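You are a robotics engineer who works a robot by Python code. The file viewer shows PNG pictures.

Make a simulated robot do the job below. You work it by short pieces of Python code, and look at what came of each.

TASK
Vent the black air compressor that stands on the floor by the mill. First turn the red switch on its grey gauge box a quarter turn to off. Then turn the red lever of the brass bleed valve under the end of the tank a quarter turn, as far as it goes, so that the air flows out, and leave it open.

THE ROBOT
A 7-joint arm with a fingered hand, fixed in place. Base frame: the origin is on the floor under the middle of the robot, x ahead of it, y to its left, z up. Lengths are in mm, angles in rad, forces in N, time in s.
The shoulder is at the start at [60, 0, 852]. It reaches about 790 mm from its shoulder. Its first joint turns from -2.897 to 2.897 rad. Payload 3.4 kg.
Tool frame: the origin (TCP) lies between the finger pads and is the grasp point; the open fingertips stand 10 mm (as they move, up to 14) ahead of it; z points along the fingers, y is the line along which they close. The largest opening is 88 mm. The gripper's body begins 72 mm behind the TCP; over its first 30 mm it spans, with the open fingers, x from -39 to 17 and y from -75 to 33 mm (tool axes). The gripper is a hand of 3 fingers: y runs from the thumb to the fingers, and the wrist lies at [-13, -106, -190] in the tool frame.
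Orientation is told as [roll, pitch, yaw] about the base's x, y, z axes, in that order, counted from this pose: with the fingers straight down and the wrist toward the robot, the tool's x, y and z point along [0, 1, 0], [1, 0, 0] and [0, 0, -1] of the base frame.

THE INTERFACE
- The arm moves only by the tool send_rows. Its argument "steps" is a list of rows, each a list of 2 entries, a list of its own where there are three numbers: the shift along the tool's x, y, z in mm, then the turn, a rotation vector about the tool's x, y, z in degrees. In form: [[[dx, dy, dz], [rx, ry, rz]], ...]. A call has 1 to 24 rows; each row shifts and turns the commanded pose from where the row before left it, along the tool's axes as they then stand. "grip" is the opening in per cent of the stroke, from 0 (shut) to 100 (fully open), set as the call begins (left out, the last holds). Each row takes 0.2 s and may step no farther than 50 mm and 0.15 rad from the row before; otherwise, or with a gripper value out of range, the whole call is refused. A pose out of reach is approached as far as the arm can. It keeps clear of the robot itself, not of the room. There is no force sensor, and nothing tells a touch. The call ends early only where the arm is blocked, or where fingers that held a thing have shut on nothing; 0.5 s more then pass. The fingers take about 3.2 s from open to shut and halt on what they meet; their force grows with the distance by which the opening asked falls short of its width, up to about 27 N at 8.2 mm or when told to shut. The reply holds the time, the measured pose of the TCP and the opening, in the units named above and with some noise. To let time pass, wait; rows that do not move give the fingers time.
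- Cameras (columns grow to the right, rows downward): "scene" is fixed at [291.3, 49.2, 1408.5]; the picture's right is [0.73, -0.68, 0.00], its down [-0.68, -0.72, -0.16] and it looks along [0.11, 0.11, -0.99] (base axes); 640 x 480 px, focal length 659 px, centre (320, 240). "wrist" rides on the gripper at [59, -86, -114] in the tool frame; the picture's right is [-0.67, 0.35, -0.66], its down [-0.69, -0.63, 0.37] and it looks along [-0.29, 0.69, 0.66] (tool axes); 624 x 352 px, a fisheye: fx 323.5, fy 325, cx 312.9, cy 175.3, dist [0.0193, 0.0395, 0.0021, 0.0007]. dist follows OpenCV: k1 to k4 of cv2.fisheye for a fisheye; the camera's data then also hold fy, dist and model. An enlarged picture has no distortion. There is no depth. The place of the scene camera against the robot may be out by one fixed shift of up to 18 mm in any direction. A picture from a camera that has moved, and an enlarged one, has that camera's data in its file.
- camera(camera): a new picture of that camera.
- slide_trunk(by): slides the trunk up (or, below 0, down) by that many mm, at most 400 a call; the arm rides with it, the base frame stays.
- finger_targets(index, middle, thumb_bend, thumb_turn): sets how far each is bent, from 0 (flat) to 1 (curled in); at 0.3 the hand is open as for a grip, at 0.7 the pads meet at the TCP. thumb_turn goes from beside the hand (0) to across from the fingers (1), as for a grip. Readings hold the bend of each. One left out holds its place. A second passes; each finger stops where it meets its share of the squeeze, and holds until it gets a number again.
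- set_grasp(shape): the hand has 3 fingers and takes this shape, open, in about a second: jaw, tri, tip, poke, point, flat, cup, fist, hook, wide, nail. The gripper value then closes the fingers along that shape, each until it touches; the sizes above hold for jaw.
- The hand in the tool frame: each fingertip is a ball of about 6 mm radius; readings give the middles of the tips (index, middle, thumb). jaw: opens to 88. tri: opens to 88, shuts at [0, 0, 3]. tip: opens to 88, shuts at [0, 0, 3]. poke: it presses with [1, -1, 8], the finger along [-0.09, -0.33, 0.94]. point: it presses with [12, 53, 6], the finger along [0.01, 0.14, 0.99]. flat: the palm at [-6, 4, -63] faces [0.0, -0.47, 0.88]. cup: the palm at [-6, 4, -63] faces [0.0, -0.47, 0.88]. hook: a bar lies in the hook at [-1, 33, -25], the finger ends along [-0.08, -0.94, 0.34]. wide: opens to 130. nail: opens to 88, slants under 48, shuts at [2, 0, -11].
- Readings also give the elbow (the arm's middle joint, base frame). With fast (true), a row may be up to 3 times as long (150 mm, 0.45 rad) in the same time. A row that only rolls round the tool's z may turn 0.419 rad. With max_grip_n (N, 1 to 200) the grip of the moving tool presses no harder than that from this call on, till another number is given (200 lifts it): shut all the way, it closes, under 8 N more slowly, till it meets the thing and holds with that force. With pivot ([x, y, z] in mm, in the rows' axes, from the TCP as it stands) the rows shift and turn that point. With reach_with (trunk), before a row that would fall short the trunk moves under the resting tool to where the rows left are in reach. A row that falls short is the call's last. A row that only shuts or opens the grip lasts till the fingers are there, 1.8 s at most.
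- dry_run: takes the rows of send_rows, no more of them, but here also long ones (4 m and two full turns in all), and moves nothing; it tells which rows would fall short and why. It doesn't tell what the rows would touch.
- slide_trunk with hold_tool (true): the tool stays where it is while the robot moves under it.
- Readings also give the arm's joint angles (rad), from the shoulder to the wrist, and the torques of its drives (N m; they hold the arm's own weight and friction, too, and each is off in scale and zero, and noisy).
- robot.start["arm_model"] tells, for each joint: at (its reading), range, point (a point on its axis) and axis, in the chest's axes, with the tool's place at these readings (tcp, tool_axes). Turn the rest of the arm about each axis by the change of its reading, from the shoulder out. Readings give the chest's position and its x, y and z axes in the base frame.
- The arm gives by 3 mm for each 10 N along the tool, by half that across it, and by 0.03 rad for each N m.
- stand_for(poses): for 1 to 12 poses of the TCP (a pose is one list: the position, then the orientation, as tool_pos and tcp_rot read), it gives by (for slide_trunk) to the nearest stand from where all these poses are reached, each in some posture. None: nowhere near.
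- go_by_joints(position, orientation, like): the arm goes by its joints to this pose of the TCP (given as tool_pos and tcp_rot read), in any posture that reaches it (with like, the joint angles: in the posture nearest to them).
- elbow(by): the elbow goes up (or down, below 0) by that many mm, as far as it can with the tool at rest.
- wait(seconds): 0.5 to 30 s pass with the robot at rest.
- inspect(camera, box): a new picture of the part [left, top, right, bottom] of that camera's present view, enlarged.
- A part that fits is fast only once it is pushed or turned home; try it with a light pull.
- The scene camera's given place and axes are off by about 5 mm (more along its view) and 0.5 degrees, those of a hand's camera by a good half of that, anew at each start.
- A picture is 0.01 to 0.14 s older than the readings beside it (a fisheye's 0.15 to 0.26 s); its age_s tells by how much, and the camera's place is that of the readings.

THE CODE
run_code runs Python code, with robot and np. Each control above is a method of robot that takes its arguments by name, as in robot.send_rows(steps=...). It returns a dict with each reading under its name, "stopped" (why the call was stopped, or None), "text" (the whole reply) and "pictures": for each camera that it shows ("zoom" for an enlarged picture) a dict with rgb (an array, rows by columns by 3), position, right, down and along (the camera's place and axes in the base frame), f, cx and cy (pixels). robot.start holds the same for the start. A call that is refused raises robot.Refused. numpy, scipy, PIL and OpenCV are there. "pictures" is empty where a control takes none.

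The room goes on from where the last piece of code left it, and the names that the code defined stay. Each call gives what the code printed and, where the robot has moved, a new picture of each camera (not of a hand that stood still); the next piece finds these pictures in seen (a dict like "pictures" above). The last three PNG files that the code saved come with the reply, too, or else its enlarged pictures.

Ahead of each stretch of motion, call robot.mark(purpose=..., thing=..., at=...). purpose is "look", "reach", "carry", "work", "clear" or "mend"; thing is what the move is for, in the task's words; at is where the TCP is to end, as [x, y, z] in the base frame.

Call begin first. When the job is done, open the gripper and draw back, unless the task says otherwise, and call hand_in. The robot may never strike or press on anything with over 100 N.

Request:
begin()

```text
The code runs in /workdir/runs/start0.
clock: 0.0
tool_pos: [324.6, 239.0, 914.0]
tcp_rot: [0.0, -0.001, 0.0]
finger_gap: 87.6
shape: jaw
bend: [0.3, 0.3, 0.3, 0.97]
fingertips: [[5.0, 49.0, 2.9], [-8.9, 50.6, 3.2], [0.6, -50.6, 0.9]]
joint angles: [-0.843, -0.269, 0.093, 1.974, -0.55, 1.089, 1.112]
joint torques: [0.68, -4.2, -0.36, -5.63, -0.34, -0.21, 0.06]
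elbow: [34.8, -26.2, 1111.6]
trunk travel left (down, up): [-325.0, 265.0]
chest position: [-0.2, 1.8, 851.6]
chest axes: [[1.0, 0.0002, 0.0007], [-0.0002, 1.0, -0.0008], [-0.0007, 0.0008, 1.0]]
at 0 s; pictures: scene, wrist
```

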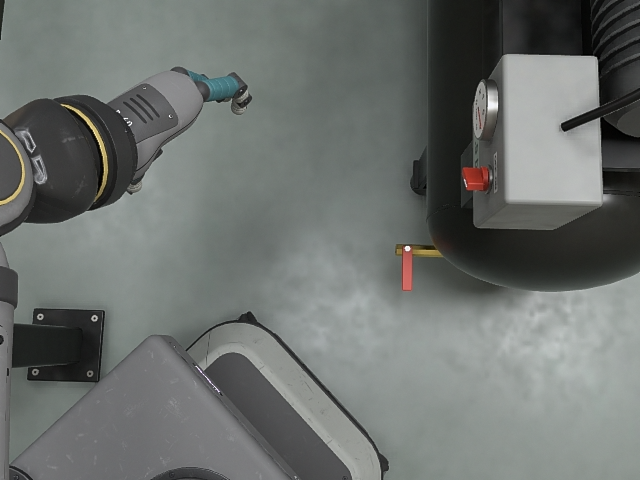

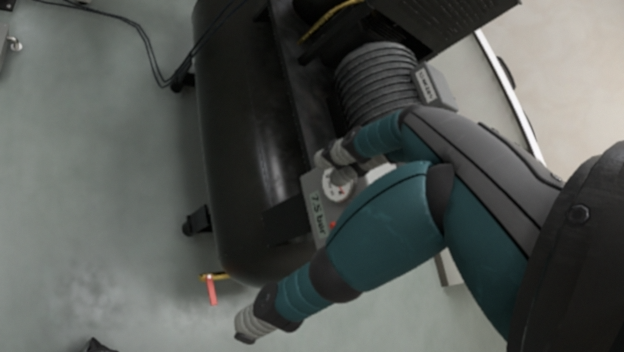

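```python
import json
s=robot.start
print({k:v for k,v in s.items() if k not in('pictures','text')})
for k,p in s['pictures'].items():
    print(k,{a:b for a,b in p.items() if a!='rgb'})
from PIL import Image
z1=robot.inspect(camera='scene',box=[440,120,547,200+0])
z2=robot.inspect(camera='scene',box=[370,220,477,300])
z3=robot.inspect(camera='scene',box=[420,40,640,240])
for i,z in enumerate([z1,z2,z3]):
    p=z['pictures']['zoom'];print({a:b for a,b in p.items() if a!='rgb'},p['rgb'].shape)
    Image.fromarray(p['rgb']).save(f'z{i}.png')
```

```text
{'stopped': None, 'clock': 0.0, 'tool_pos': [324.6, 239.0, 914.0], 'tcp_rot': [0.0, -0.001, 0.0], 'finger_gap': 87.6, 'shape': 'jaw', 'bend': [0.3, 0.3, 0.3, 0.97], 'fingertips': [[5.0, 49.0, 2.9], [-8.9, 50.6, 3.2], [0.6, -50.6, 0.9]], 'joint angles': [-0.843, -0.269, 0.093, 1.974, -0.55, 1.089, 1.112], 'joint torques': [0.68, -4.2, -0.36, -5.63, -0.34, -0.21, 0.06], 'elbow': [34.8, -26.2, 1111.6], 'trunk travel left (down, up)': [-325.0, 265.0], 'chest position': [-0.2, 1.8, 851.6], 'chest axes': [[1.0, 0.0002, 0.0007], [-0.0002, 1.0, -0.0008], [-0.0007, 0.0008, 1.0]], 'arm_model': {'at': [-0.84317, -0.2693, 0.0932, 1.97379, -0.55048, 1.08839, 1.11143], 'range': [[-2.86234, 2.86234], [-1.46608, 2.05949], [-2.56563, 2.56563], [0.03491, 2.56563], [-2.86234, 2.86234], [-2.00713, 2.00713], [-3.00197, 3.00197]], 'point': [[60.5, -0.5, -153.2], [60.6, -0.7, 0.3], [46.8, -16.2, 75.6], [34.2, -25.9, 260.4], [95.2, 57.2, 281.0], [220.4, 225.0, 252.7], [262.4, 225.0, 196.7]], 'axis': [[-0.0007, 0.0008, -1.0], [-0.7467, 0.6651, 0.0011], [-0.1763, -0.1995, 0.9639], [-0.8032, 0.5952, -0.0237], [0.5926, 0.7943, -0.134], [-0.7164, 0.4436, -0.5385], [0.6012, 0.0008, -0.7991]], 'slides': [False, False, False, False, False, False, False],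 'tcp': [326.1, 237.8, 62.8], 'tool_axes': [[-0.0003, 1.0, 0.0008], [1.0, 0.0003, -0.0008], [-0.0008, 0.0008, -1.0]]}}
scene {'position': array([ 291.3,   49.2, 1408.5]), 'right': array([ 0.73  , -0.6834,  0.    ]), 'down': array([-0.6751, -0.7211, -0.1557]), 'along': array([ 0.1064,  0.1137, -0.9878]), 'f': 659.4, 'cx': 320.0, 'cy': 240.0, 'age_s': 0.132}
wrist {'position': array([ 240.7,  297.5, 1028.7]), 'right': array([ 0.3478, -0.6694,  0.6564]), 'down': array([-0.6294, -0.6856, -0.3657]), 'along': array([ 0.6949, -0.2859, -0.6599]), 'f': 323.5, 'cx': 312.9, 'cy': 175.3, 'fy': 325.0, 'dist': array([0.0193, 0.0395, 0.0021, 0.0007]), 'model': 'fisheye', 'age_s': 0.242}
{'position': array([ 291.3,   49.2, 1408.5]), 'right': array([ 0.73  , -0.6834,  0.    ]), 'down': array([-0.6751, -0.7211, -0.1557]), 'along': array([ 0.1064,  0.1137, -0.9878]), 'f': 3944.0, 'cx': -717.8, 'cy': 718.5, 'age_s': 0.132} (480, 640, 3)
{'position': array([ 291.3,   49.2, 1408.5]), 'right': array([ 0.73  , -0.6834,  0.    ]), 'down': array([-0.6751, -0.7211, -0.1557]), 'along': array([ 0.1064,  0.1137, -0.9878]), 'f': 3944.0, 'cx': -299.1, 'cy': 120.4, 'age_s': 0.132} (480, 640, 3)
{'position': array([ 291.3,   49.2, 1408.5]), 'right': array([ 0.73  , -0.6834,  0.    ]), 'down': array([-0.6751, -0.7211, -0.1557]), 'along': array([ 0.1064,  0.1137, -0.9878]), 'f': 1582.5, 'cx': -128.0, 'cy': 480.0, 'age_s': 0.132} (480, 640, 3)
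at 0 s; pictures: z0.png, z1.png, z2.png
```

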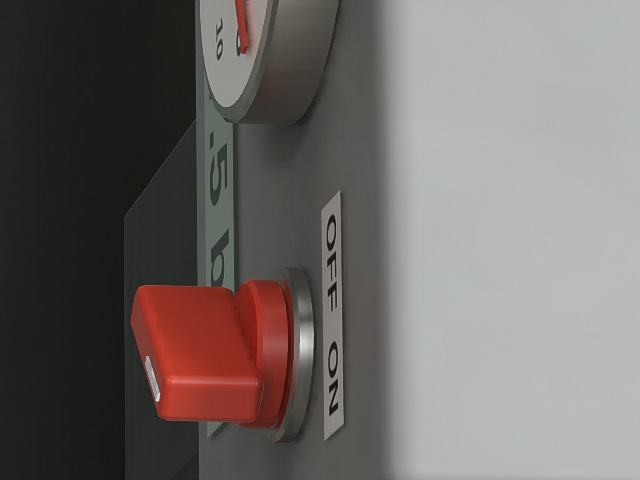

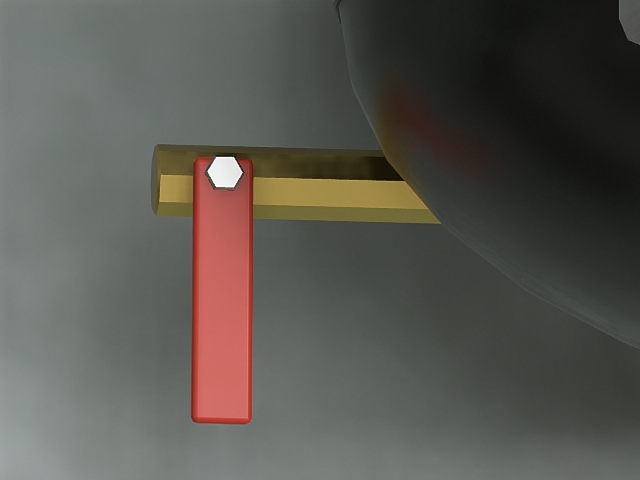

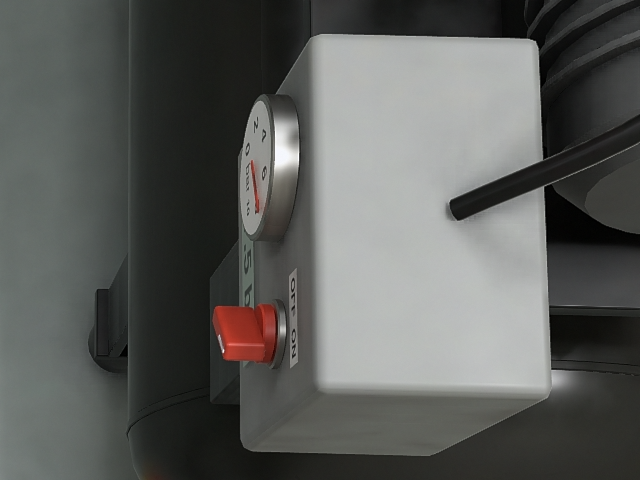

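```python
zs={}
zs['w1']=robot.inspect(camera='wrist',box=[280,150,400,250])['pictures']['zoom']
zs['w2']=robot.inspect(camera='wrist',box=[170,250,270,320])['pictures']['zoom']
zs['w3']=robot.inspect(camera='wrist',box=[160,60,460,330])['pictures']['zoom']
zs['s1']=z1['pictures']['zoom'];zs['s2']=z2['pictures']['zoom'];zs['s3']=z3['pictures']['zoom']
for i,k in enumerate(['w1','w2','w3']):
    p=zs[k];print({a:b for a,b in p.items() if a!='rgb'},p['rgb'].shape)
    Image.fromarray(p['rgb']).save(f'z{i}.png')
```

```text
{'position': array([ 240.7,  297.5, 1028.7]), 'right': array([ 0.3478, -0.6694,  0.6564]), 'down': array([-0.6294, -0.6856, -0.3657]), 'along': array([ 0.6949, -0.2859, -0.6599]), 'f': 1626.0, 'cx': 168.4, 'cy': 182.5, 'age_s': 0.242} (624, 624, 3)
{'position': array([ 240.7,  297.5, 1028.7]), 'right': array([ 0.3478, -0.6694,  0.6564]), 'down': array([-0.6294, -0.6856, -0.3657]), 'along': array([ 0.6949, -0.2859, -0.6599]), 'f': 1703.3, 'cx': 854.4, 'cy': -319.0, 'age_s': 0.242} (624, 624, 3)
{'position': array([ 240.7,  297.5, 1028.7]), 'right': array([ 0.3478, -0.6694,  0.6564]), 'down': array([-0.6294, -0.6856, -0.3657]), 'along': array([ 0.6949, -0.2859, -0.6599]), 'f': 583.2, 'cx': 318.7, 'cy': 267.0, 'age_s': 0.242} (624, 624, 3)
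at 0 s; pictures: z0.png, z1.png, z2.png
```

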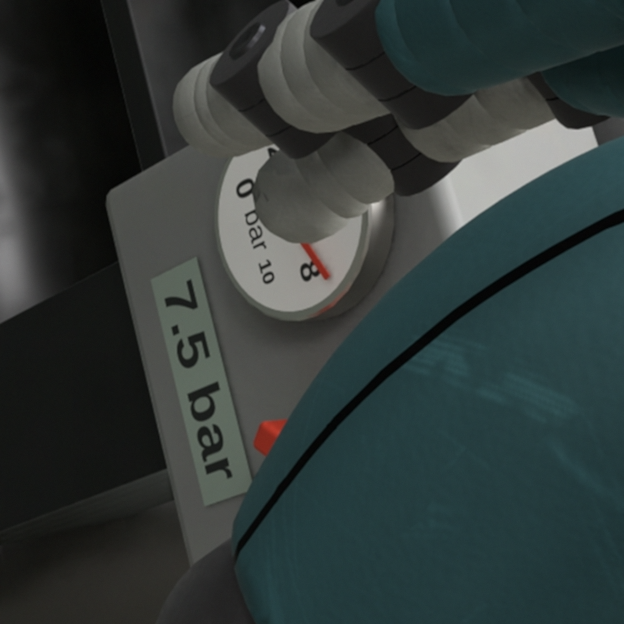

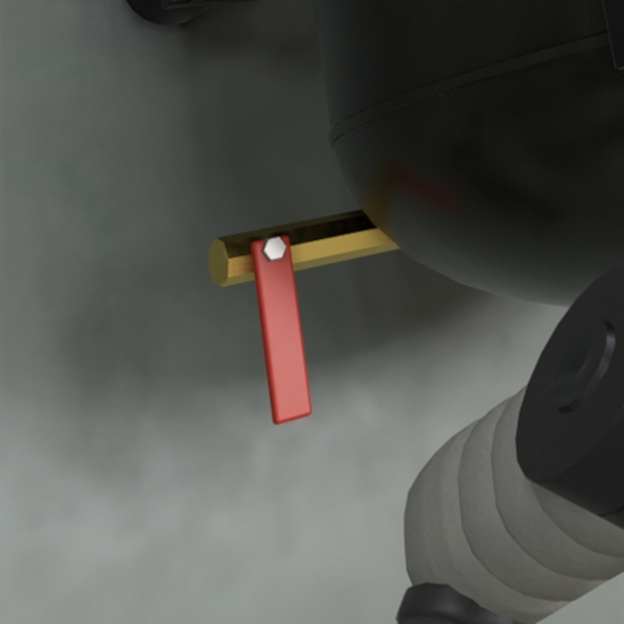

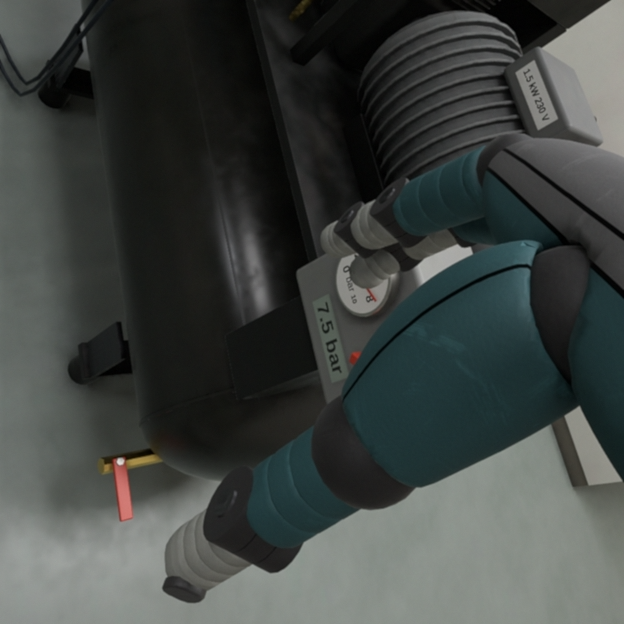

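```python
np.set_printoptions(precision=3,suppress=True)
def ray(p,u,v):
    d=np.array(p['right'])*(u-p['cx'])/p['f']+np.array(p['down'])*(v-p['cy'])/p['f']+np.array(p['along'])
    return np.array(p['position'],float),d/np.linalg.norm(d)
def tri(*obs):
    A=np.zeros((3,3));b=np.zeros(3);rs=[ray(*o) for o in obs]
    for o,d in rs:
        M=np.eye(3)-np.outer(d,d);A+=M;b+=M@o
    x=np.linalg.solve(A,b)
    return x,[round(float(np.linalg.norm(np.cross(x-o,d))),1) for o,d in rs]
def onz(p,u,v,z):
    o,d=ray(p,u,v);return o+d*(z-o[2])/d[2]
def proj(p,x):
    d=np.array(x)-p['position'];z=d@p['along']
    return np.array([p['cx']+p['f']*(d@p['right'])/z,p['cy']+p['f']*(d@p['down'])/z])
print('nut',tri((zs['s2'],224.5,172),(zs['w2'],275,248)))
print('end',tri((zs['s2'],221,421),(zs['w2'],293,418)))
print('pipe end',tri((zs['s2'],156,180),(zs['w2'],218,262)))
print('needle',tri((zs['s1'],245,52),(zs['w1'],327,277)))
print('10',tri((zs['s1'],219,39),(zs['w1'],266,271)))
print('0',tri((zs['s3'],247,150),(zs['w1'],245,188)))
print('knob corner',tri((zs['s1'],132,320),(zs['w1'],254,446)))
print('label corner',tri((zs['s1'],207,437),(zs['w1'],205,506)))
for z in (740,760,780,800):
  print(z,[onz(zs['s3'],*uv,z) for uv in [(312,36),(537,40),(549,394),(318,390)]])
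```

```text
nut (array([527.322,  67.844, 230.886]), [5.2, 5.2])
end (array([475.213,  14.174, 224.407]), [5.2, 5.2])
pipe end (array([514.499,  80.721, 209.423]), [5.3, 5.3])
needle (array([579.398, 101.396, 722.554]), [4.6, 4.6])
10 (array([587.386, 108.119, 698.731]), [4.4, 4.4])
0 (array([606.519, 128.229, 699.606]), [4.4, 4.4])
knob corner (array([540.587,  80.834, 688.314]), [4.0, 4.0])
label corner (array([553.085,  55.719, 634.992]), [4.4, 4.4])
740 [array([644.473, 138.42 , 740.   ]), array([716.579,  68.321, 740.   ]), array([602.147, -46.005, 740.   ]), array([530.671,  23.323, 740.   ])]
760 [array([633.906, 135.751, 760.   ]), array([703.855,  67.749, 760.   ]), array([592.848, -43.157, 760.   ]), array([523.509,  24.097, 760.   ])]
780 [array([623.34 , 133.082, 780.   ]), array([691.132,  67.177, 780.   ]), array([583.548, -40.309, 780.   ]), array([516.348,  24.871, 780.   ])]
800 [array([612.774, 130.412, 800.   ]), array([678.409,  66.605, 800.   ]), array([574.248, -37.46 , 800.   ]), array([509.186,  25.646, 800.   ])]
at 0 s; pictures: none, as the robot has not moved
```

```python
from scipy.spatial.transform import Rotation as Rot
from PIL import ImageDraw
R0=np.array([[0,1,0],[1,0,0],[0,0,-1.]]).T
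def Rof(rpy): return Rot.from_euler('xyz',rpy).as_matrix()@R0
def rpyof(R): return Rot.from_matrix(R@R0.T).as_euler('xyz')
def tips(r):
    R=Rof(r['tcp_rot']);return [np.array(r['tool_pos'])+R@np.array(t) for t in r['fingertips']]
def mark(p,pts,name,rad=4):
    im=Image.fromarray(p['rgb']).copy();d=ImageDraw.Draw(im)
    for x in pts:
        u,v=proj(p,x);d.ellipse([u-rad,v-rad,u+rad,v+rad],outline=(255,255,0))
    im.save(name)
T=tips(s);print(T,[proj(s['pictures']['scene'],t) for t in T])
a=robot.inspect(camera='scene',box=[180,55,287,135])['pictures']['zoom'];mark(a,T,'z0.png')
b=robot.inspect(camera='scene',box=[90,140,197,220])['pictures']['zoom'];mark(b,T,'z1.png')
mark(zs['w3'],T,'z2.png')
print([proj(a,t) for t in T],[proj(b,t) for t in T])
```

```text
[array([373.603, 244.   , 911.149]), array([375.203, 230.1  , 910.851]), array([274.001, 239.6  , 913.049])] [array([227.761,  90.242]), array([241.063, 101.298]), array([135.151, 177.225])]
[array([285.703, 211.57 ]), array([365.264, 277.694]), array([-268.219,  731.831])] [array([ 824.003, -296.83 ]), array([ 903.564, -230.706]), array([270.081, 223.431])]
at 0 s; pictures: z0.png, z1.png, z2.png
```

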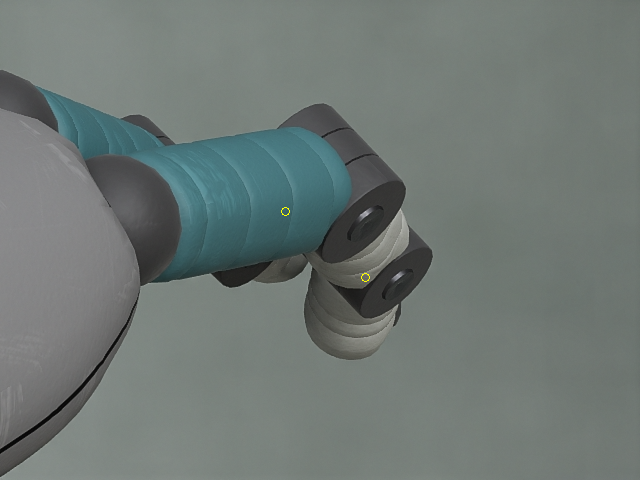

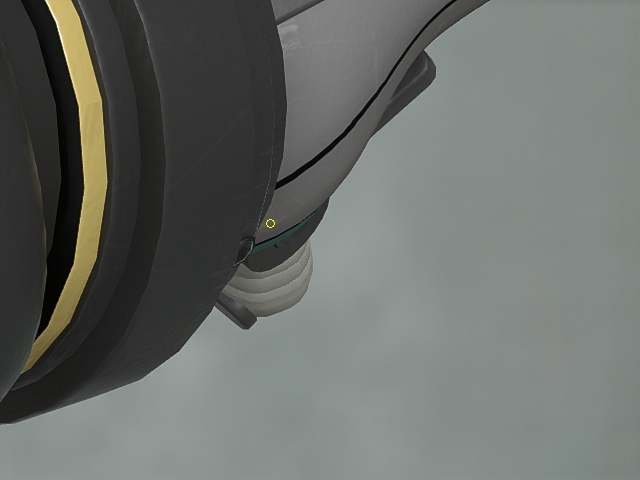

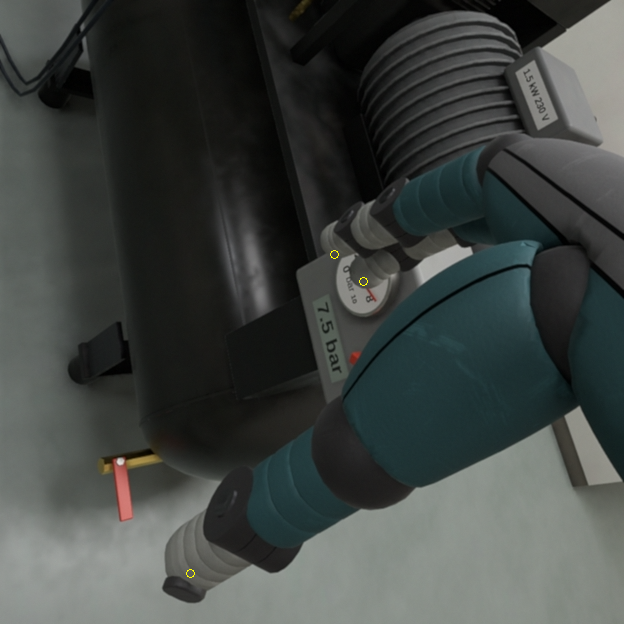

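```python
c=robot.inspect(camera='wrist',box=[300,130,370,200])['pictures']['zoom'];mark(c,T,'z0.png')
d_=robot.inspect(camera='wrist',box=[215,282,285,352])['pictures']['zoom'];mark(d_,T,'z1.png')
print([proj(c,t) for t in T],c['f'],[proj(d_,t) for t in T],d_['f'],[np.linalg.norm(t-c['position']) for t in T])
AM=s['arm_model']
def fk(q,chest):
    R=np.eye(3);t=np.zeros(3);pts=[];axs=[]
    for i in range(7):
        p=np.array(AM['point'][i]);a=np.array(AM['axis'][i]);a=a/np.linalg.norm(a)
        pts.append(R@p+t+chest);axs.append(R@a)
        Ri=Rot.from_rotvec(a*(q[i]-AM['at'][i])).as_matrix()
        t=t+R@(p-Ri@p);R=R@Ri
    return R@np.array(AM['tcp'])+t+chest,R@np.array(AM['tool_axes']).T,np.array(pts),np.array(axs)
def rows_from(poses,p0,Rs):
    rows=[];p=np.array(p0,float);R=Rs
    for pp,RR in poses:
        rows.append([(R.T@(pp-p)).round(3).tolist(),np.degrees(Rot.from_matrix(R.T@RR).as_rotvec()).round(3).tolist()]);p=np.array(pp,float);R=RR
    return rows
def interp(p0,Ra,p1,Rb,N=None,step=40,astep=0.13,ctrl=None):
    rv=Rot.from_matrix(Ra.T@Rb).as_rotvec();p0=np.array(p0,float);p1=np.array(p1,float)
    if N is None: N=int(np.ceil(max(np.linalg.norm(p1-p0)/step,np.linalg.norm(rv)/astep,1)))
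    out=[]
    for i in range(1,N+1):
        t=i/N
        p=p0+(p1-p0)*t if ctrl is None else (1-t)**2*p0+2*t*(1-t)*np.array(ctrl)+t*t*p1
        out.append((p,Ra@Rot.from_rotvec(rv*t).as_matrix()))
    return out
n=np.array([-0.713,0.701,0]);n/=np.linalg.norm(n);up=np.array([0,0,1.]);rt=np.cross(-n,up)
def Rsw(a):  # a: blade angle clockwise from vertical seen from the front
    z=-n;b=np.cos(a)*up+np.sin(a)*rt;x=-b;y=np.cross(z,x);return np.array([x,y,z]).T
print(Rsw(np.pi/4))
for z in (695,700,705,710): print(z,onz(zs['s1'],148,353,z),onz(zs['s1'],285,354,z))
K=np.array([532,71,702.])
pre=K+70*n
P0=np.array(s['tool_pos']);Rs0=Rof(s['tcp_rot'])
path=interp(P0,Rs0,pre,Rsw(np.pi/4));print(len(path))
path2=path+[(K-8*n,Rsw(np.pi/4))]+[(K-8*n,Rsw(np.radians(a))) for a in (22,0,-22,-50)]
r=robot.dry_run(steps=rows_from(path2,P0,Rs0));print(r['text'])
print(robot.stand_for(poses=[[*p,*rpyof(R)] for p,R in path2[-6:]])['text'])
```

```text
[array([211.38 , 337.167]), array([327.783, 444.027]), array([-363.02 , 1611.776])] 2327.8 [array([ 860.893, -819.455]), array([ 974.091, -715.538]), array([302.31 , 420.055])] 2263.7 [np.float64(185.32042946761894), np.float64(191.1082015756141), np.float64(133.55307109965645)]
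[[ 0.496  0.496  0.713]
 [ 0.504  0.504 -0.701]
 [-0.707  0.707 -0.   ]]
695 [532.621  71.56  695.   ] [551.073  54.025 695.   ]
700 [530.93   71.403 700.   ] [549.252  53.991 700.   ]
705 [529.239  71.247 705.   ] [547.432  53.957 705.   ]
710 [527.548  71.09  710.   ] [545.611  53.923 710.   ]
13
every row is in reach
fingertips at the last pose, as now bent (base frame): [[559.0, 83.0, 661.0], [568.0, 91.0, 669.0], [517.0, 41.0, 740.0]]
by: 0.0
at 0 s; pictures: scene, wrist, z0.png, z1.png
```

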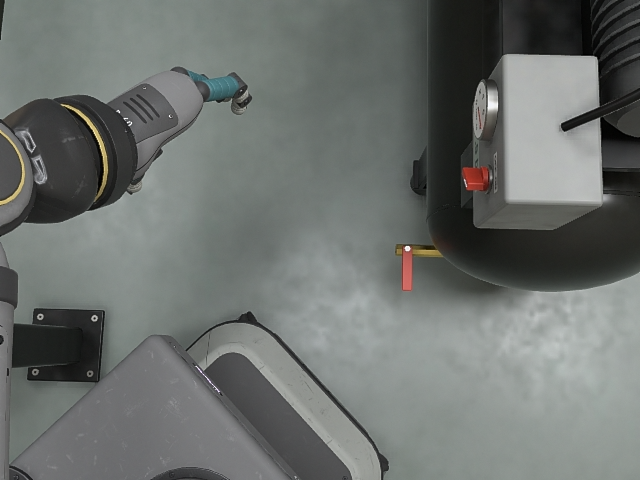

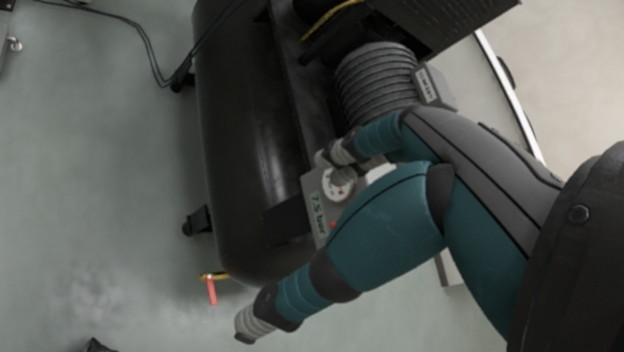

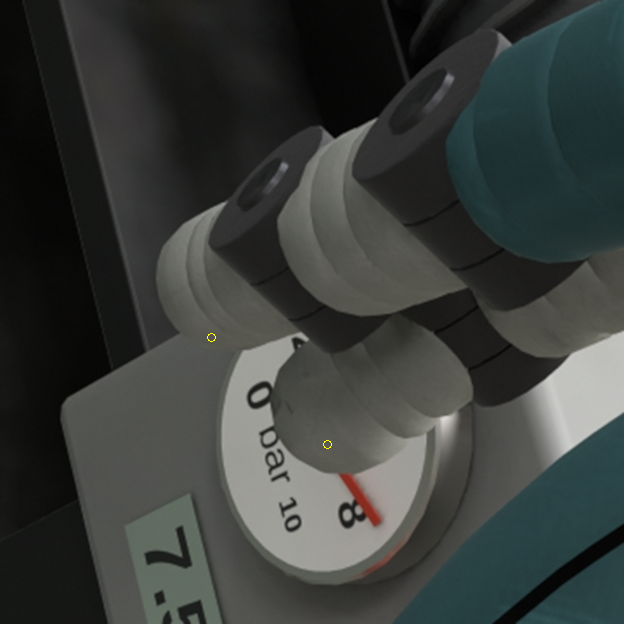

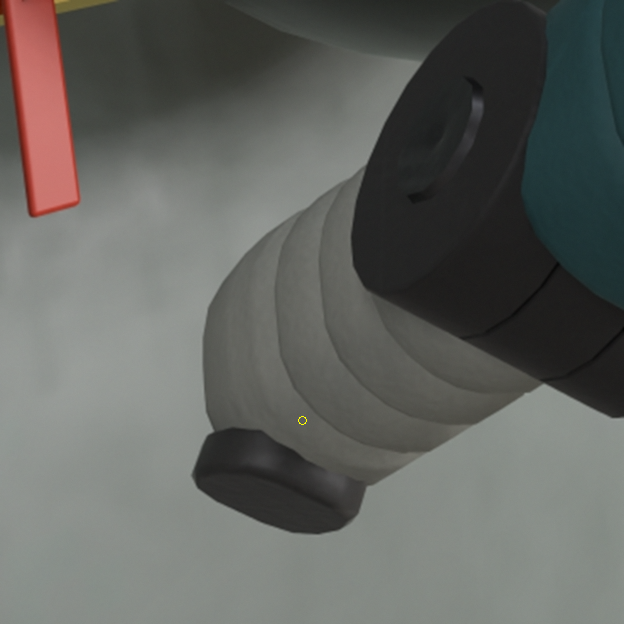

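```python
K=np.array([535,75,702.])
pre=K+65*n
path=interp(P0,Rs0,pre,Rsw(np.pi/4),N=15)
robot.mark(purpose='reach',thing='red switch',at=(K-8*n).tolist())
cmd=[P0.copy(),Rs0.copy()]
def go(path,**kw):
    r=robot.send_rows(steps=rows_from(path,*cmd),**kw)
    cmd[0],cmd[1]=np.array(path[-1][0],float),path[-1][1]
    print(r['text'])
    print('err',np.array(r['tool_pos'])-cmd[0],np.degrees(Rot.from_matrix(cmd[1].T@Rof(r['tcp_rot'])).as_rotvec()))
    return r
r1=go(path,grip=42)
```

```text
clock: 4.2
tool_pos: [488.7, 120.5, 701.4]
tcp_rot: [-1.568, -0.785, 0.797]
finger_gap: 36.7
shape: jaw
bend: [0.54, 0.54, 0.52, 1.0]
fingertips: [[5.4, 23.8, 2.8], [-8.9, 24.3, 2.9], [0.0, -24.9, 1.5]]
joint angles: [-0.874, 1.098, -0.173, 1.986, -2.053, 1.841, 2.264]
joint torques: [0.98, -11.35, -1.68, -1.3, -0.08, 0.65, 0.1]
elbow: [225.4, 187.9, 937.8]
joints allow a turn about the tool's z of: [1.745, -4.887]
trunk travel left (down, up): [-325.0, 265.0]
chest position: [0.2, 2.0, 852.0]
chest axes: [[1.0, 0.0, 0.0003], [0.0, 1.0, -0.001], [-0.0003, 0.001, 1.0]]
err [ 0.05 -0.07 -0.6 ] [-0.126  0.286 -0.023]
at 4 s; pictures: scene, wrist
```

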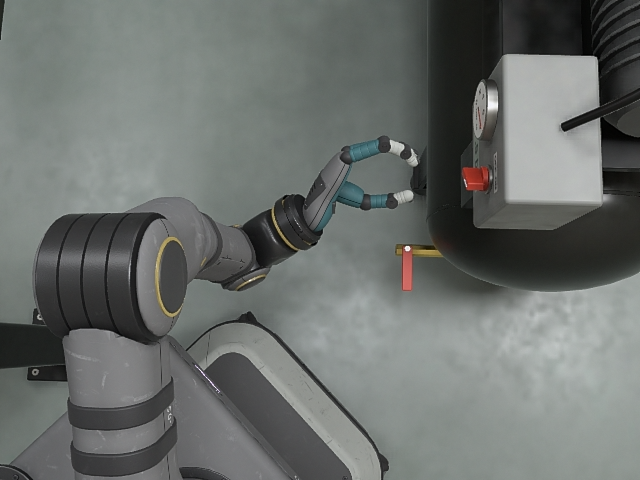

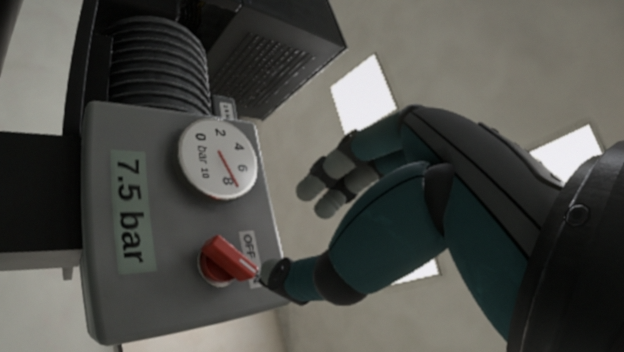

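```python
T1=tips(r1)
zs['w4']=robot.inspect(camera='wrist',box=[185,210,295,310])['pictures']['zoom'];mark(zs['w4'],T1+[K],'z0.png')
zs['w5']=robot.inspect(camera='wrist',box=[165,105,275,205])['pictures']['zoom'];mark(zs['w5'],T1,'z1.png')
zs['s4']=robot.inspect(camera='scene',box=[385,130,505,220])['pictures']['zoom'];mark(zs['s4'],T1+[K],'z2.png')
print([proj(zs['w4'],t) for t in T1],[proj(zs['s4'],t) for t in T1],zs['s4']['f'],zs['w4']['f'])
```

```text
[array([688.105, -50.615]), array([779.908,  36.108]), array([531.35 , 380.506])] [array([136.284, 111.801]), array([144.057, 143.697]), array([110.531, 328.852])] 3516.8 1626.0
at 4 s; pictures: z0.png, z1.png, z2.png
```

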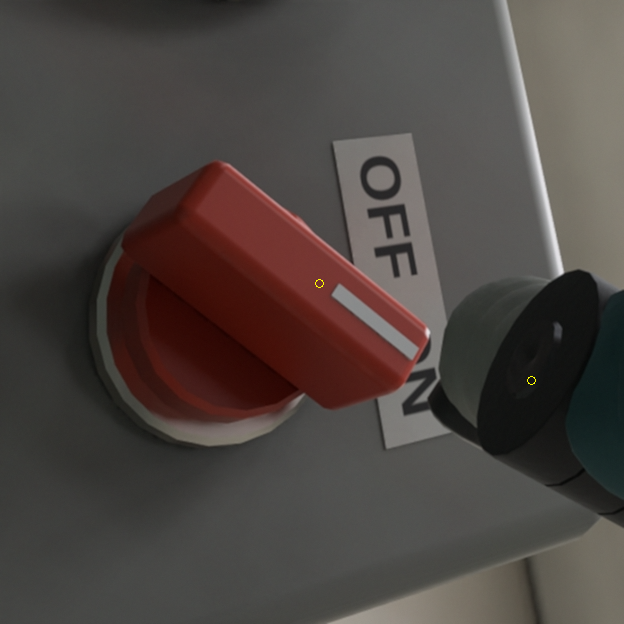

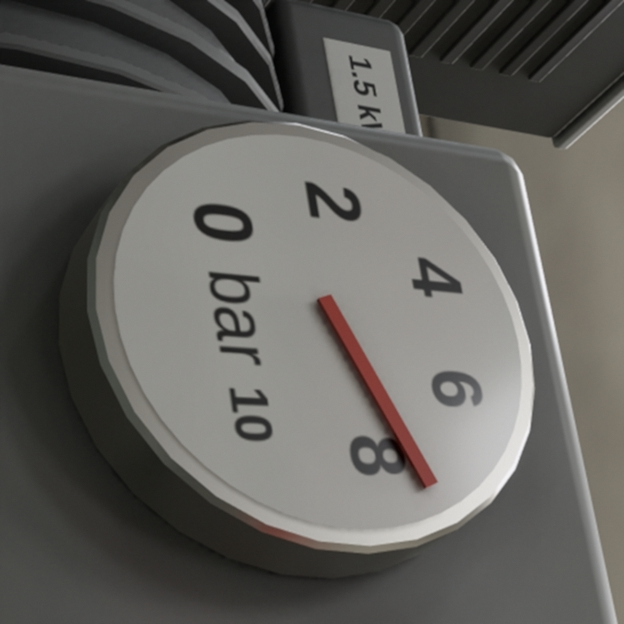

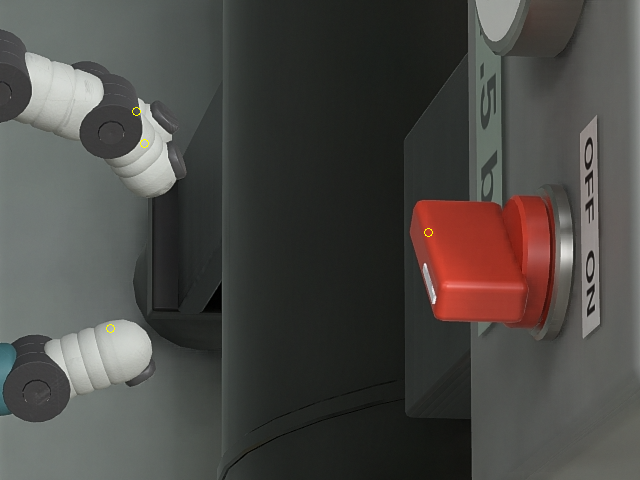

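```python
from scipy.optimize import least_squares
zs.update(sa=a,sb=b,wc=c,wd=d_)
def corr(k,th):
    p=dict(zs[k]);Rc=np.array([p['right'],p['down'],p['along']]).T
    o=th[:6] if k[0]=='s' else th[6:12]
    p['position']=np.array(p['position'])+Rc@o[:3];Rn=Rc@Rot.from_rotvec(np.radians(o[3:])).as_matrix()
    p['right'],p['down'],p['along']=Rn.T;return p
known=[('s4',T1[2],121,351),('s4',T1[1],149,168),('sa',T[1],346,320),('sb',T[2],270,275),('wc',T[0],228,280),('wc',T[1],343,403),('wd',T[2],315,360)]
feat={'needle':[('s1',245,52),('w1',327,277),('w5',432,485)],
'10':[('s1',219,39),('w1',266,271),('w5',250,414)],
'0':[('s3',247,150),('w1',245,188),('w5',222,222)],
'mo':[('s4',433,303),('w4',415,355)],'mi':[('s4',425,264),('w4',337,290)],
'l1':[('s4',597,116),('w4',411,133)],'l2':[('s4',580,132),('w4',332,141)],'l3':[('s4',583,338),('w4',386,449)],
'nut':[('s2',224.5,172),('w2',275,248)],'end':[('s2',221,421),('w2',293,418)],'pipe':[('s2',156,180),('w2',218,262)],
'lab':[('s1',207,437),('w1',205,506)]}
def BA():
    names=list(feat)
    X0=np.concatenate([np.zeros(12)]+[tri(*[(zs[k],u,v) for k,u,v in feat[m]])[0] for m in names])
    def res(X):
        th=X[:12];out=list(th/np.array([9,9,12,.4,.4,.4,3,3,4,.25,.25,.25]))
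        C={}
        def e(k,x,u,v,sig):
            if k not in C:C[k]=corr(k,th)
            p=C[k];z=(x-p['position'])@p['along']
            return (proj(p,x)-[u,v])*z/p['f']/(sig+z*0.0005)
        for k,x,u,v in known: out+=list(e(k,x,u,v,0.6))
        for i,m in enumerate(names):
            for k,u,v in feat[m]: out+=list(e(k,X[12+3*i:15+3*i],u,v,0.3))
        return np.array(out)
    sol=least_squares(res,X0);print(sol.cost,sol.x[:12])
    return sol.x[:12],{m:sol.x[12+3*i:15+3*i] for i,m in enumerate(names)},sol
th,F,sol=BA()
for m,x in F.items():print(m,x,'n,rt',round(x@n,1),round(x@rt,1))
print(sol.fun.round(1))
def onplane(p,u,v,x0,nn):
    o,d=ray(p,u,v);return o+d*((x0-o)@nn)/(d@nn)
w4=corr('w4',th);face=(F['mo']+F['mi'])/2
cs=[onplane(w4,u,v,face,n) for u,v in [(222,160),(432,330),(402,386),(183,210)]]
print([(round(x@rt,1),round(x[2],1)) for x in cs],np.mean(cs,0),np.mean(cs,0)@rt)
s4=corr('s4',th)
for uv in [(530,195),(530,328),(555,184),(545,340)]:
    x=onz(s4,*uv,np.mean(cs,0)[2]);print(x@n,x@rt)
```

```text
10.961954580947907 [ 2.694 -3.282  1.154  0.165 -0.313  0.783 -0.633  2.227  1.377 -0.437
 -0.102  0.211]
needle [579.106 100.493 719.548] n,rt -342.5 -477.7
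10 [587.293 107.    695.269] n,rt -343.8 -488.0
0 [607.287 126.922 695.394] n,rt -344.1 -516.3
mo [524.112  66.718 710.24 ] n,rt -327.0 -415.0
mi [531.112  73.089 701.764] n,rt -327.5 -424.5
l1 [566.87   69.988 733.847] n,rt -355.2 -447.3
l2 [567.045  70.105 720.819] n,rt -355.2 -447.5
l3 [536.894  40.44  720.631] n,rt -354.5 -405.2
nut [520.882  71.301 240.501] n,rt -321.4 -416.0
end [468.312  19.489 237.28 ] n,rt -320.3 -342.2
pipe [507.988  84.335 220.416] n,rt -303.1 -416.3
lab [550.827  56.068 633.78 ] n,rt -353.5 -426.2
[ 0.3 -0.4  0.1  0.4 -0.8  2.  -0.2  0.7  0.3 -1.7 -0.4  0.8 -1.4 -0.7
 -0.8 -1.1  1.4 -0.  -0.7  0.  -0.5  1.2 -0.2 -0.5  0.3  0.8  0.  -0.3
  0.1  0.4 -0.  -0.2  0.3  0.3 -0.   0.3  0.1 -0.4  0.3  0.1 -0.2  0.1
  0.1 -0.1 -0.1 -0.4 -0.   0.2  0.2  0.9  0.  -0.5 -0.  -0.1 -0.   0.1
  0.1  0.5  0.  -0.3  0.   0.1 -0.  -0.1 -0.   0.1  0.  -0.1  0.1 -0.4
 -0.   0.3 -0.1  0.2  0.  -0.1 -0.   0.   0.  -0. ]
[(np.float64(-441.0), np.float64(689.7)), (np.float64(-417.6), np.float64(713.4)), (np.float64(-411.9), np.float64(708.0)), (np.float64(-435.9), np.float64(684.2))] [532.421  74.794 698.792] -426.60403575701207
-350.0733526586334 -440.82145571601535
-349.2920957300733 -412.52353920747197
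-355.3186772164256 -443.2278730004963
-352.30800188512455 -410.018485845108
at 4 s; pictures: none, as the robot has not moved
```

```python
n=np.array([-0.705,0.709,0]);n/=np.linalg.norm(n);rt=np.cross(-n,up)
K=np.array([532.4,74.8,699.2]);G=K-7*n
robot.mark(purpose='reach',thing='red switch',at=G.tolist())
Rg=Rsw(np.pi/4)
r2=go([(G+d*n,Rg) for d in (50,28,12,3,0)])
zs['s5']=robot.inspect(camera='scene',box=[410,135,530,225])['pictures']['zoom'];mark(corr('s5',th),tips(r2)+[K],'z0.png')
zs['w6']=robot.inspect(camera='wrist',box=[235,170,365,300])['pictures']['zoom'];mark(corr('w6',th),tips(r2)+[K],'z1.png')
```

```text
clock: 5.5
tool_pos: [539.3, 70.1, 698.2]
tcp_rot: [-1.572, -0.783, 0.783]
finger_gap: 36.7
shape: jaw
bend: [0.54, 0.54, 0.52, 1.0]
fingertips: [[5.4, 23.8, 2.8], [-8.9, 24.3, 2.9], [0.0, -24.9, 1.5]]
joint angles: [-0.815, 1.155, -0.33, 1.918, -2.124, 1.71, 2.337]
joint torques: [0.76, -11.11, -2.69, -1.35, -0.02, 0.63, 0.1]
elbow: [240.2, 177.7, 927.2]
joints allow a turn about the tool's z of: [0.873, -1.745]
trunk travel left (down, up): [-325.0, 265.0]
chest position: [-0.1, 2.6, 850.2]
chest axes: [[1.0, 0.0, 0.0002], [0.0, 1.0, -0.001], [-0.0002, 0.001, 1.0]]
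err [ 1.964  0.264 -1.   ] [-0.018 -0.052 -0.137]
at 5 s; pictures: scene, wrist, z0.png, z1.png
```

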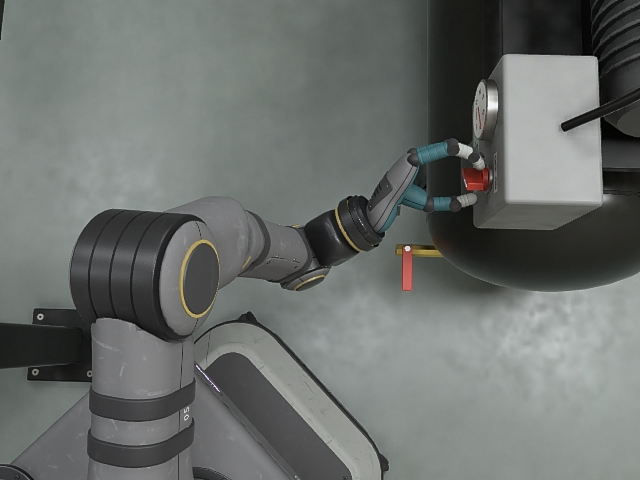

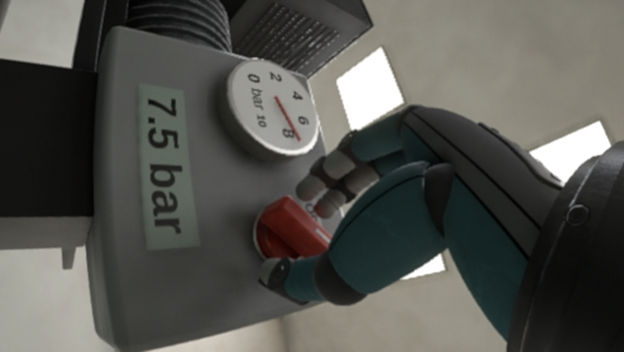

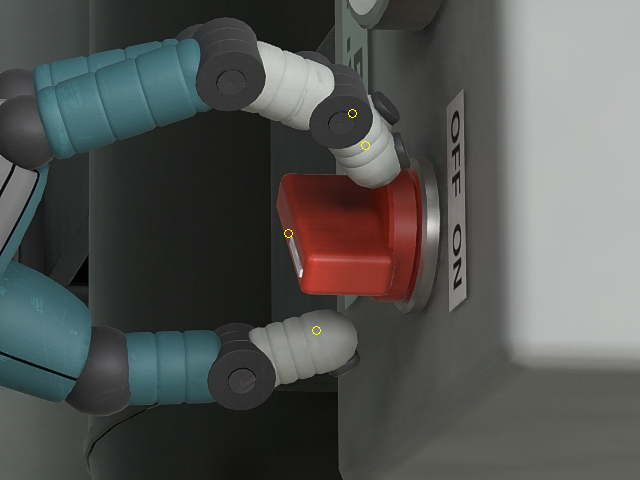

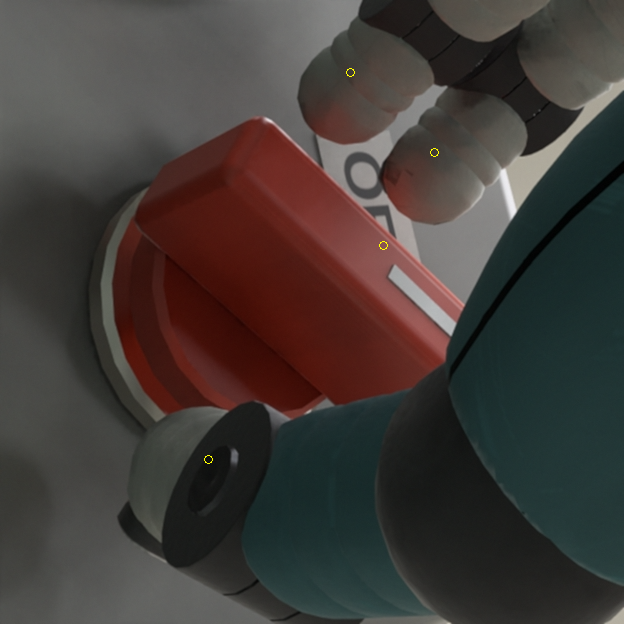

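```python
r3=go([(G,Rg)],grip=0,max_grip_n=22)
turn=[(G,Rsw(np.radians(a))) for a in np.linspace(45,-53,15)[1:]]
print(robot.dry_run(steps=rows_from(turn,*cmd))['text'])
zs['s6']=robot.inspect(camera='scene',box=[410,135,530,225])['pictures']['zoom'];mark(corr('s6',th),tips(r3)+[K],'z0.png')
zs['w7']=robot.inspect(camera='wrist',box=[235,170,365,300])['pictures']['zoom'];mark(corr('w7',th),tips(r3)+[K],'z1.png')
```

```text
clock: 7.5
tool_pos: [537.4, 68.5, 700.2]
tcp_rot: [-1.574, -0.784, 0.786]
finger_gap: 9.9
shape: jaw
bend: [0.63, 0.63, 0.67, 1.0]
fingertips: [[6.6, 13.4, 4.0], [-9.8, 14.1, 2.8], [0.1, -9.5, 2.7]]
joint angles: [-0.817, 1.154, -0.328, 1.92, -2.124, 1.712, 2.337]
joint torques: [1.34, -10.57, -2.53, -1.38, 0.12, 0.04, 0.09]
elbow: [241.1, 175.2, 929.2]
joints allow a turn about the tool's z of: [0.873, -1.745]
trunk travel left (down, up): [-325.0, 265.0]
chest position: [-0.5, 2.7, 850.2]
chest axes: [[1.0, 0.0, 0.0006], [0.0, 1.0, -0.0011], [-0.0006, 0.0011, 1.0]]
err [ 0.064 -1.336  1.   ] [-0.139 -0.045 -0.08 ]
every row is in reach
fingertips at the last pose, as now bent (base frame): [[542.0, 68.0, 684.0], [552.0, 79.0, 694.0], [536.0, 63.0, 707.0]]
at 8 s; pictures: scene, wrist, z0.png, z1.png
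```

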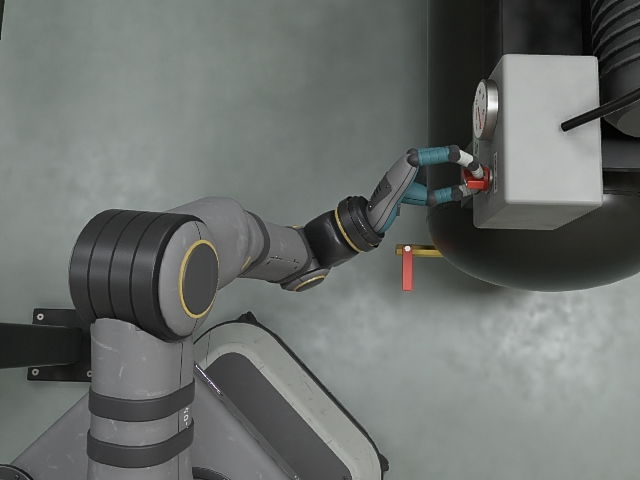

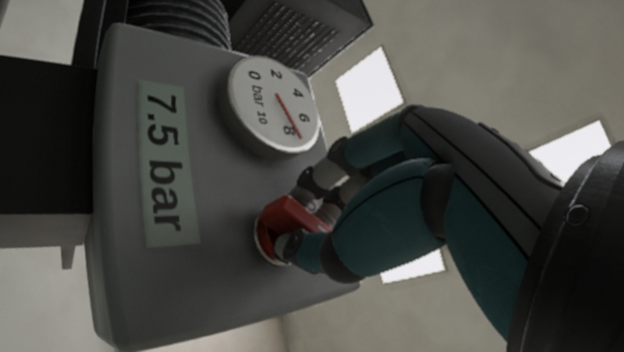

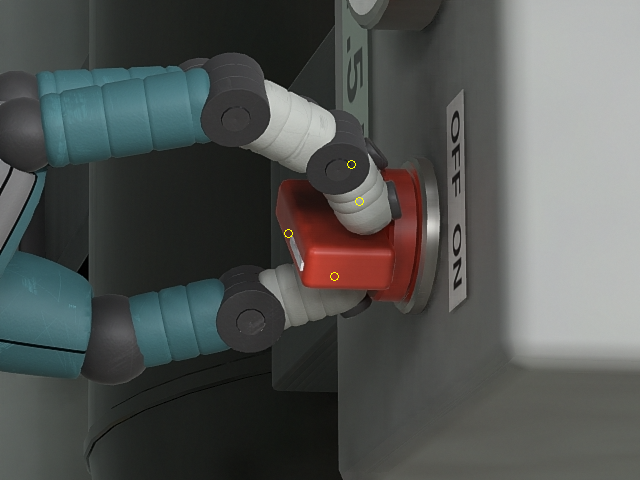

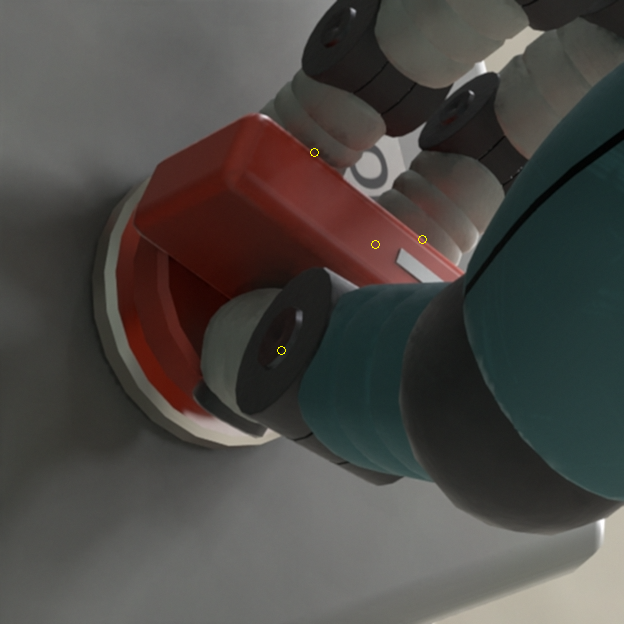

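```python
off=np.array([0,2.0,0]);A=G+Rg@off
def swpose(a):
    R=Rsw(np.radians(a));return (A-R@off,R)
turn=[swpose(a) for a in np.linspace(45,-46,13)[1:]]
robot.mark(purpose='work',thing='red switch',at=turn[-1][0].tolist())
r4=go(turn)
zs['s7']=robot.inspect(camera='scene',box=[410,135,530,225])['pictures']['zoom'];mark(corr('s7',th),[K],'z0.png')
zs['w8']=robot.inspect(camera='wrist',box=[215,160,365,310])['pictures']['zoom'];mark(corr('w8',th),[K],'z1.png')
```

```text
clock: 10.9
tool_pos: [538.2, 70.2, 701.7]
tcp_rot: [-1.566, 0.803, 0.791]
finger_gap: 9.3
shape: jaw
bend: [0.63, 0.64, 0.67, 1.0]
fingertips: [[7.7, 13.0, 4.7], [-9.9, 13.0, 2.7], [1.1, -8.8, 2.4]]
joint angles: [-1.119, 0.71, -0.679, 2.11, -2.049, 0.532, 0.707]
joint torques: [2.03, -8.65, -4.13, -2.08, 0.22, 1.04, -0.01]
elbow: [161.1, 163.0, 1032.6]
joints allow a turn about the tool's z of: [2.618, 0.0]
trunk travel left (down, up): [-325.0, 265.0]
chest position: [-0.1, 1.0, 852.3]
chest axes: [[1.0, 0.0001, 0.0001], [-0.0001, 1.0, -0.0013], [-0.0001, 0.0013, 1.0]]
err [ 0.847  0.346 -0.353] [-0.336 -0.073 -0.009]
at 11 s; pictures: scene, wrist, z0.png, z1.png
```

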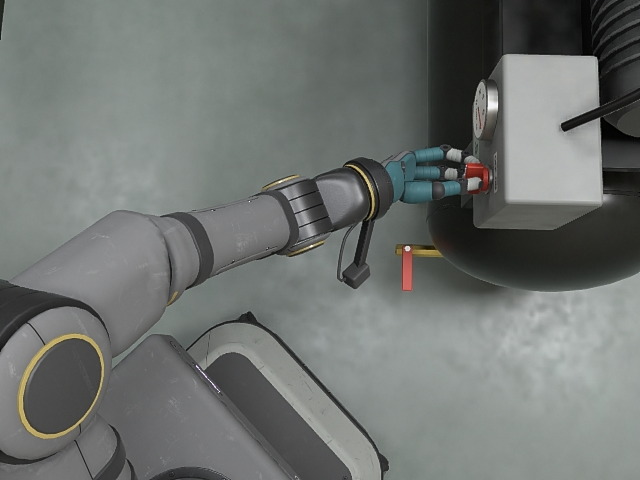

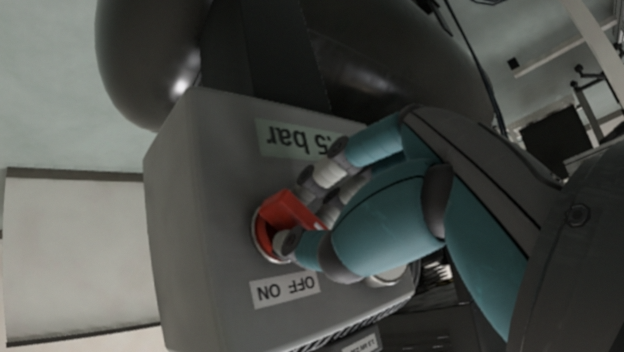

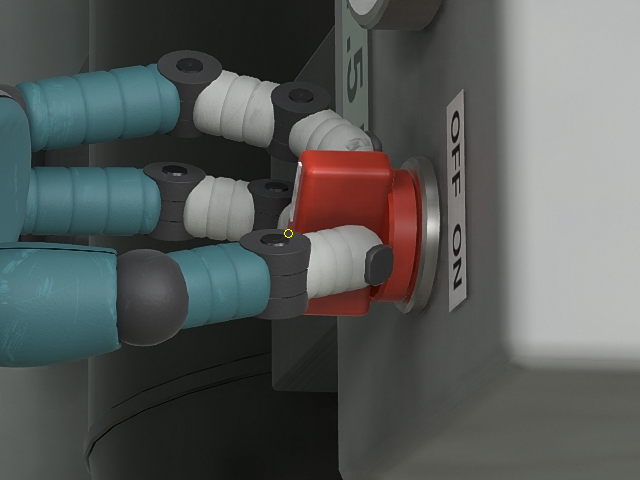

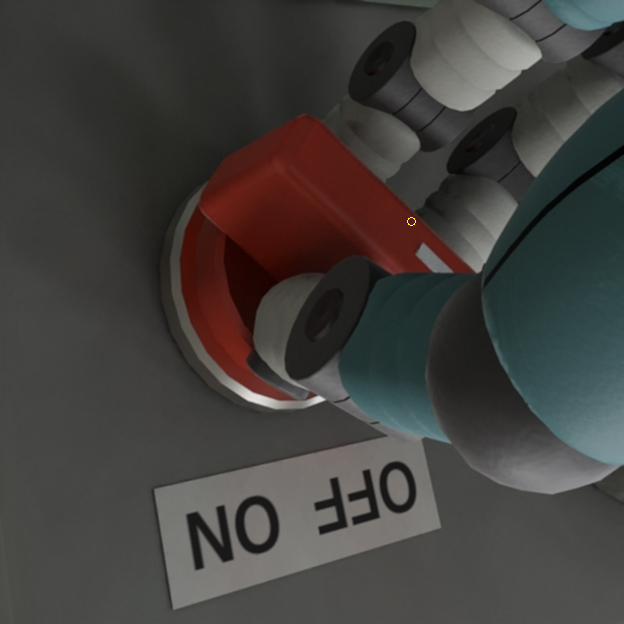

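```python
def ang(k,a,b):
    p=corr(k,th);d=onplane(p,*b,K,n)-onplane(p,*a,K,n);return np.degrees(np.arctan2(d@rt,d[2]))
print('start',ang('w4',(232,165),(428,326)),ang('w6',(274,122),(463,302)),'gripped',ang('w7',(268,117),(462,270)),'now',ang('w8',(322,122),(470,268)))
sc=dict(s['pictures']['scene']);zs['s0']=sc;S=corr('s0',th)
print('cam n,rt',S['position']@n,S['position']@rt)
for z in (300,330,360,390):
    print(z,[(round(onz(S,u,v,z)@n),round(onz(S,u,v,z)@rt)) for u,v in [(428,20),(427,150),(427,218),(443,257),(480,280),(555,291),(639,275)]])
for m in ('nut','end','pipe'):print(m,F[m],F[m]@n,F[m]@rt)
zs['s8']=robot.inspect(camera='scene',box=[380,130,640,325])['pictures']['zoom'];Image.fromarray(np.clip(zs['s8']['rgb']*1.6,0,255).astype('uint8')).save('z0.png')
zs['s9']=robot.inspect(camera='scene',box=[385,232,445,277])['pictures']['zoom'];Image.fromarray(zs['s9']['rgb']).save('z1.png')
zs['s10']=robot.inspect(camera='scene',box=[160,280,430,480])['pictures']['zoom'];Image.fromarray(zs['s10']['rgb']).save('z2.png')
```

```text
start 45.35288736171644 44.809688256117184 gripped 38.363991603231966 now -45.12605944128715
cam n,rt -173.0787072834244 -244.76931045565368
300 [(-345, -827), (-343, -585), (-342, -464), (-369, -398), (-431, -360), (-556, -344), (-698, -375)]
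330 [(-341, -811), (-338, -576), (-338, -459), (-364, -394), (-424, -357), (-546, -342), (-684, -371)]
360 [(-336, -795), (-334, -566), (-333, -453), (-359, -390), (-417, -354), (-536, -339), (-670, -368)]
390 [(-331, -779), (-329, -557), (-329, -447), (-353, -385), (-410, -351), (-525, -336), (-655, -364)]
nut [520.882  71.301 240.501] -316.715542815321 -419.6339941486723
end [468.312  19.489 237.28 ] -316.38884605180135 -345.8236191689754
pipe [507.988  84.335 220.416] -298.3821899580032 -419.6809783711086
at 11 s; pictures: z0.png, z1.png, z2.png
```

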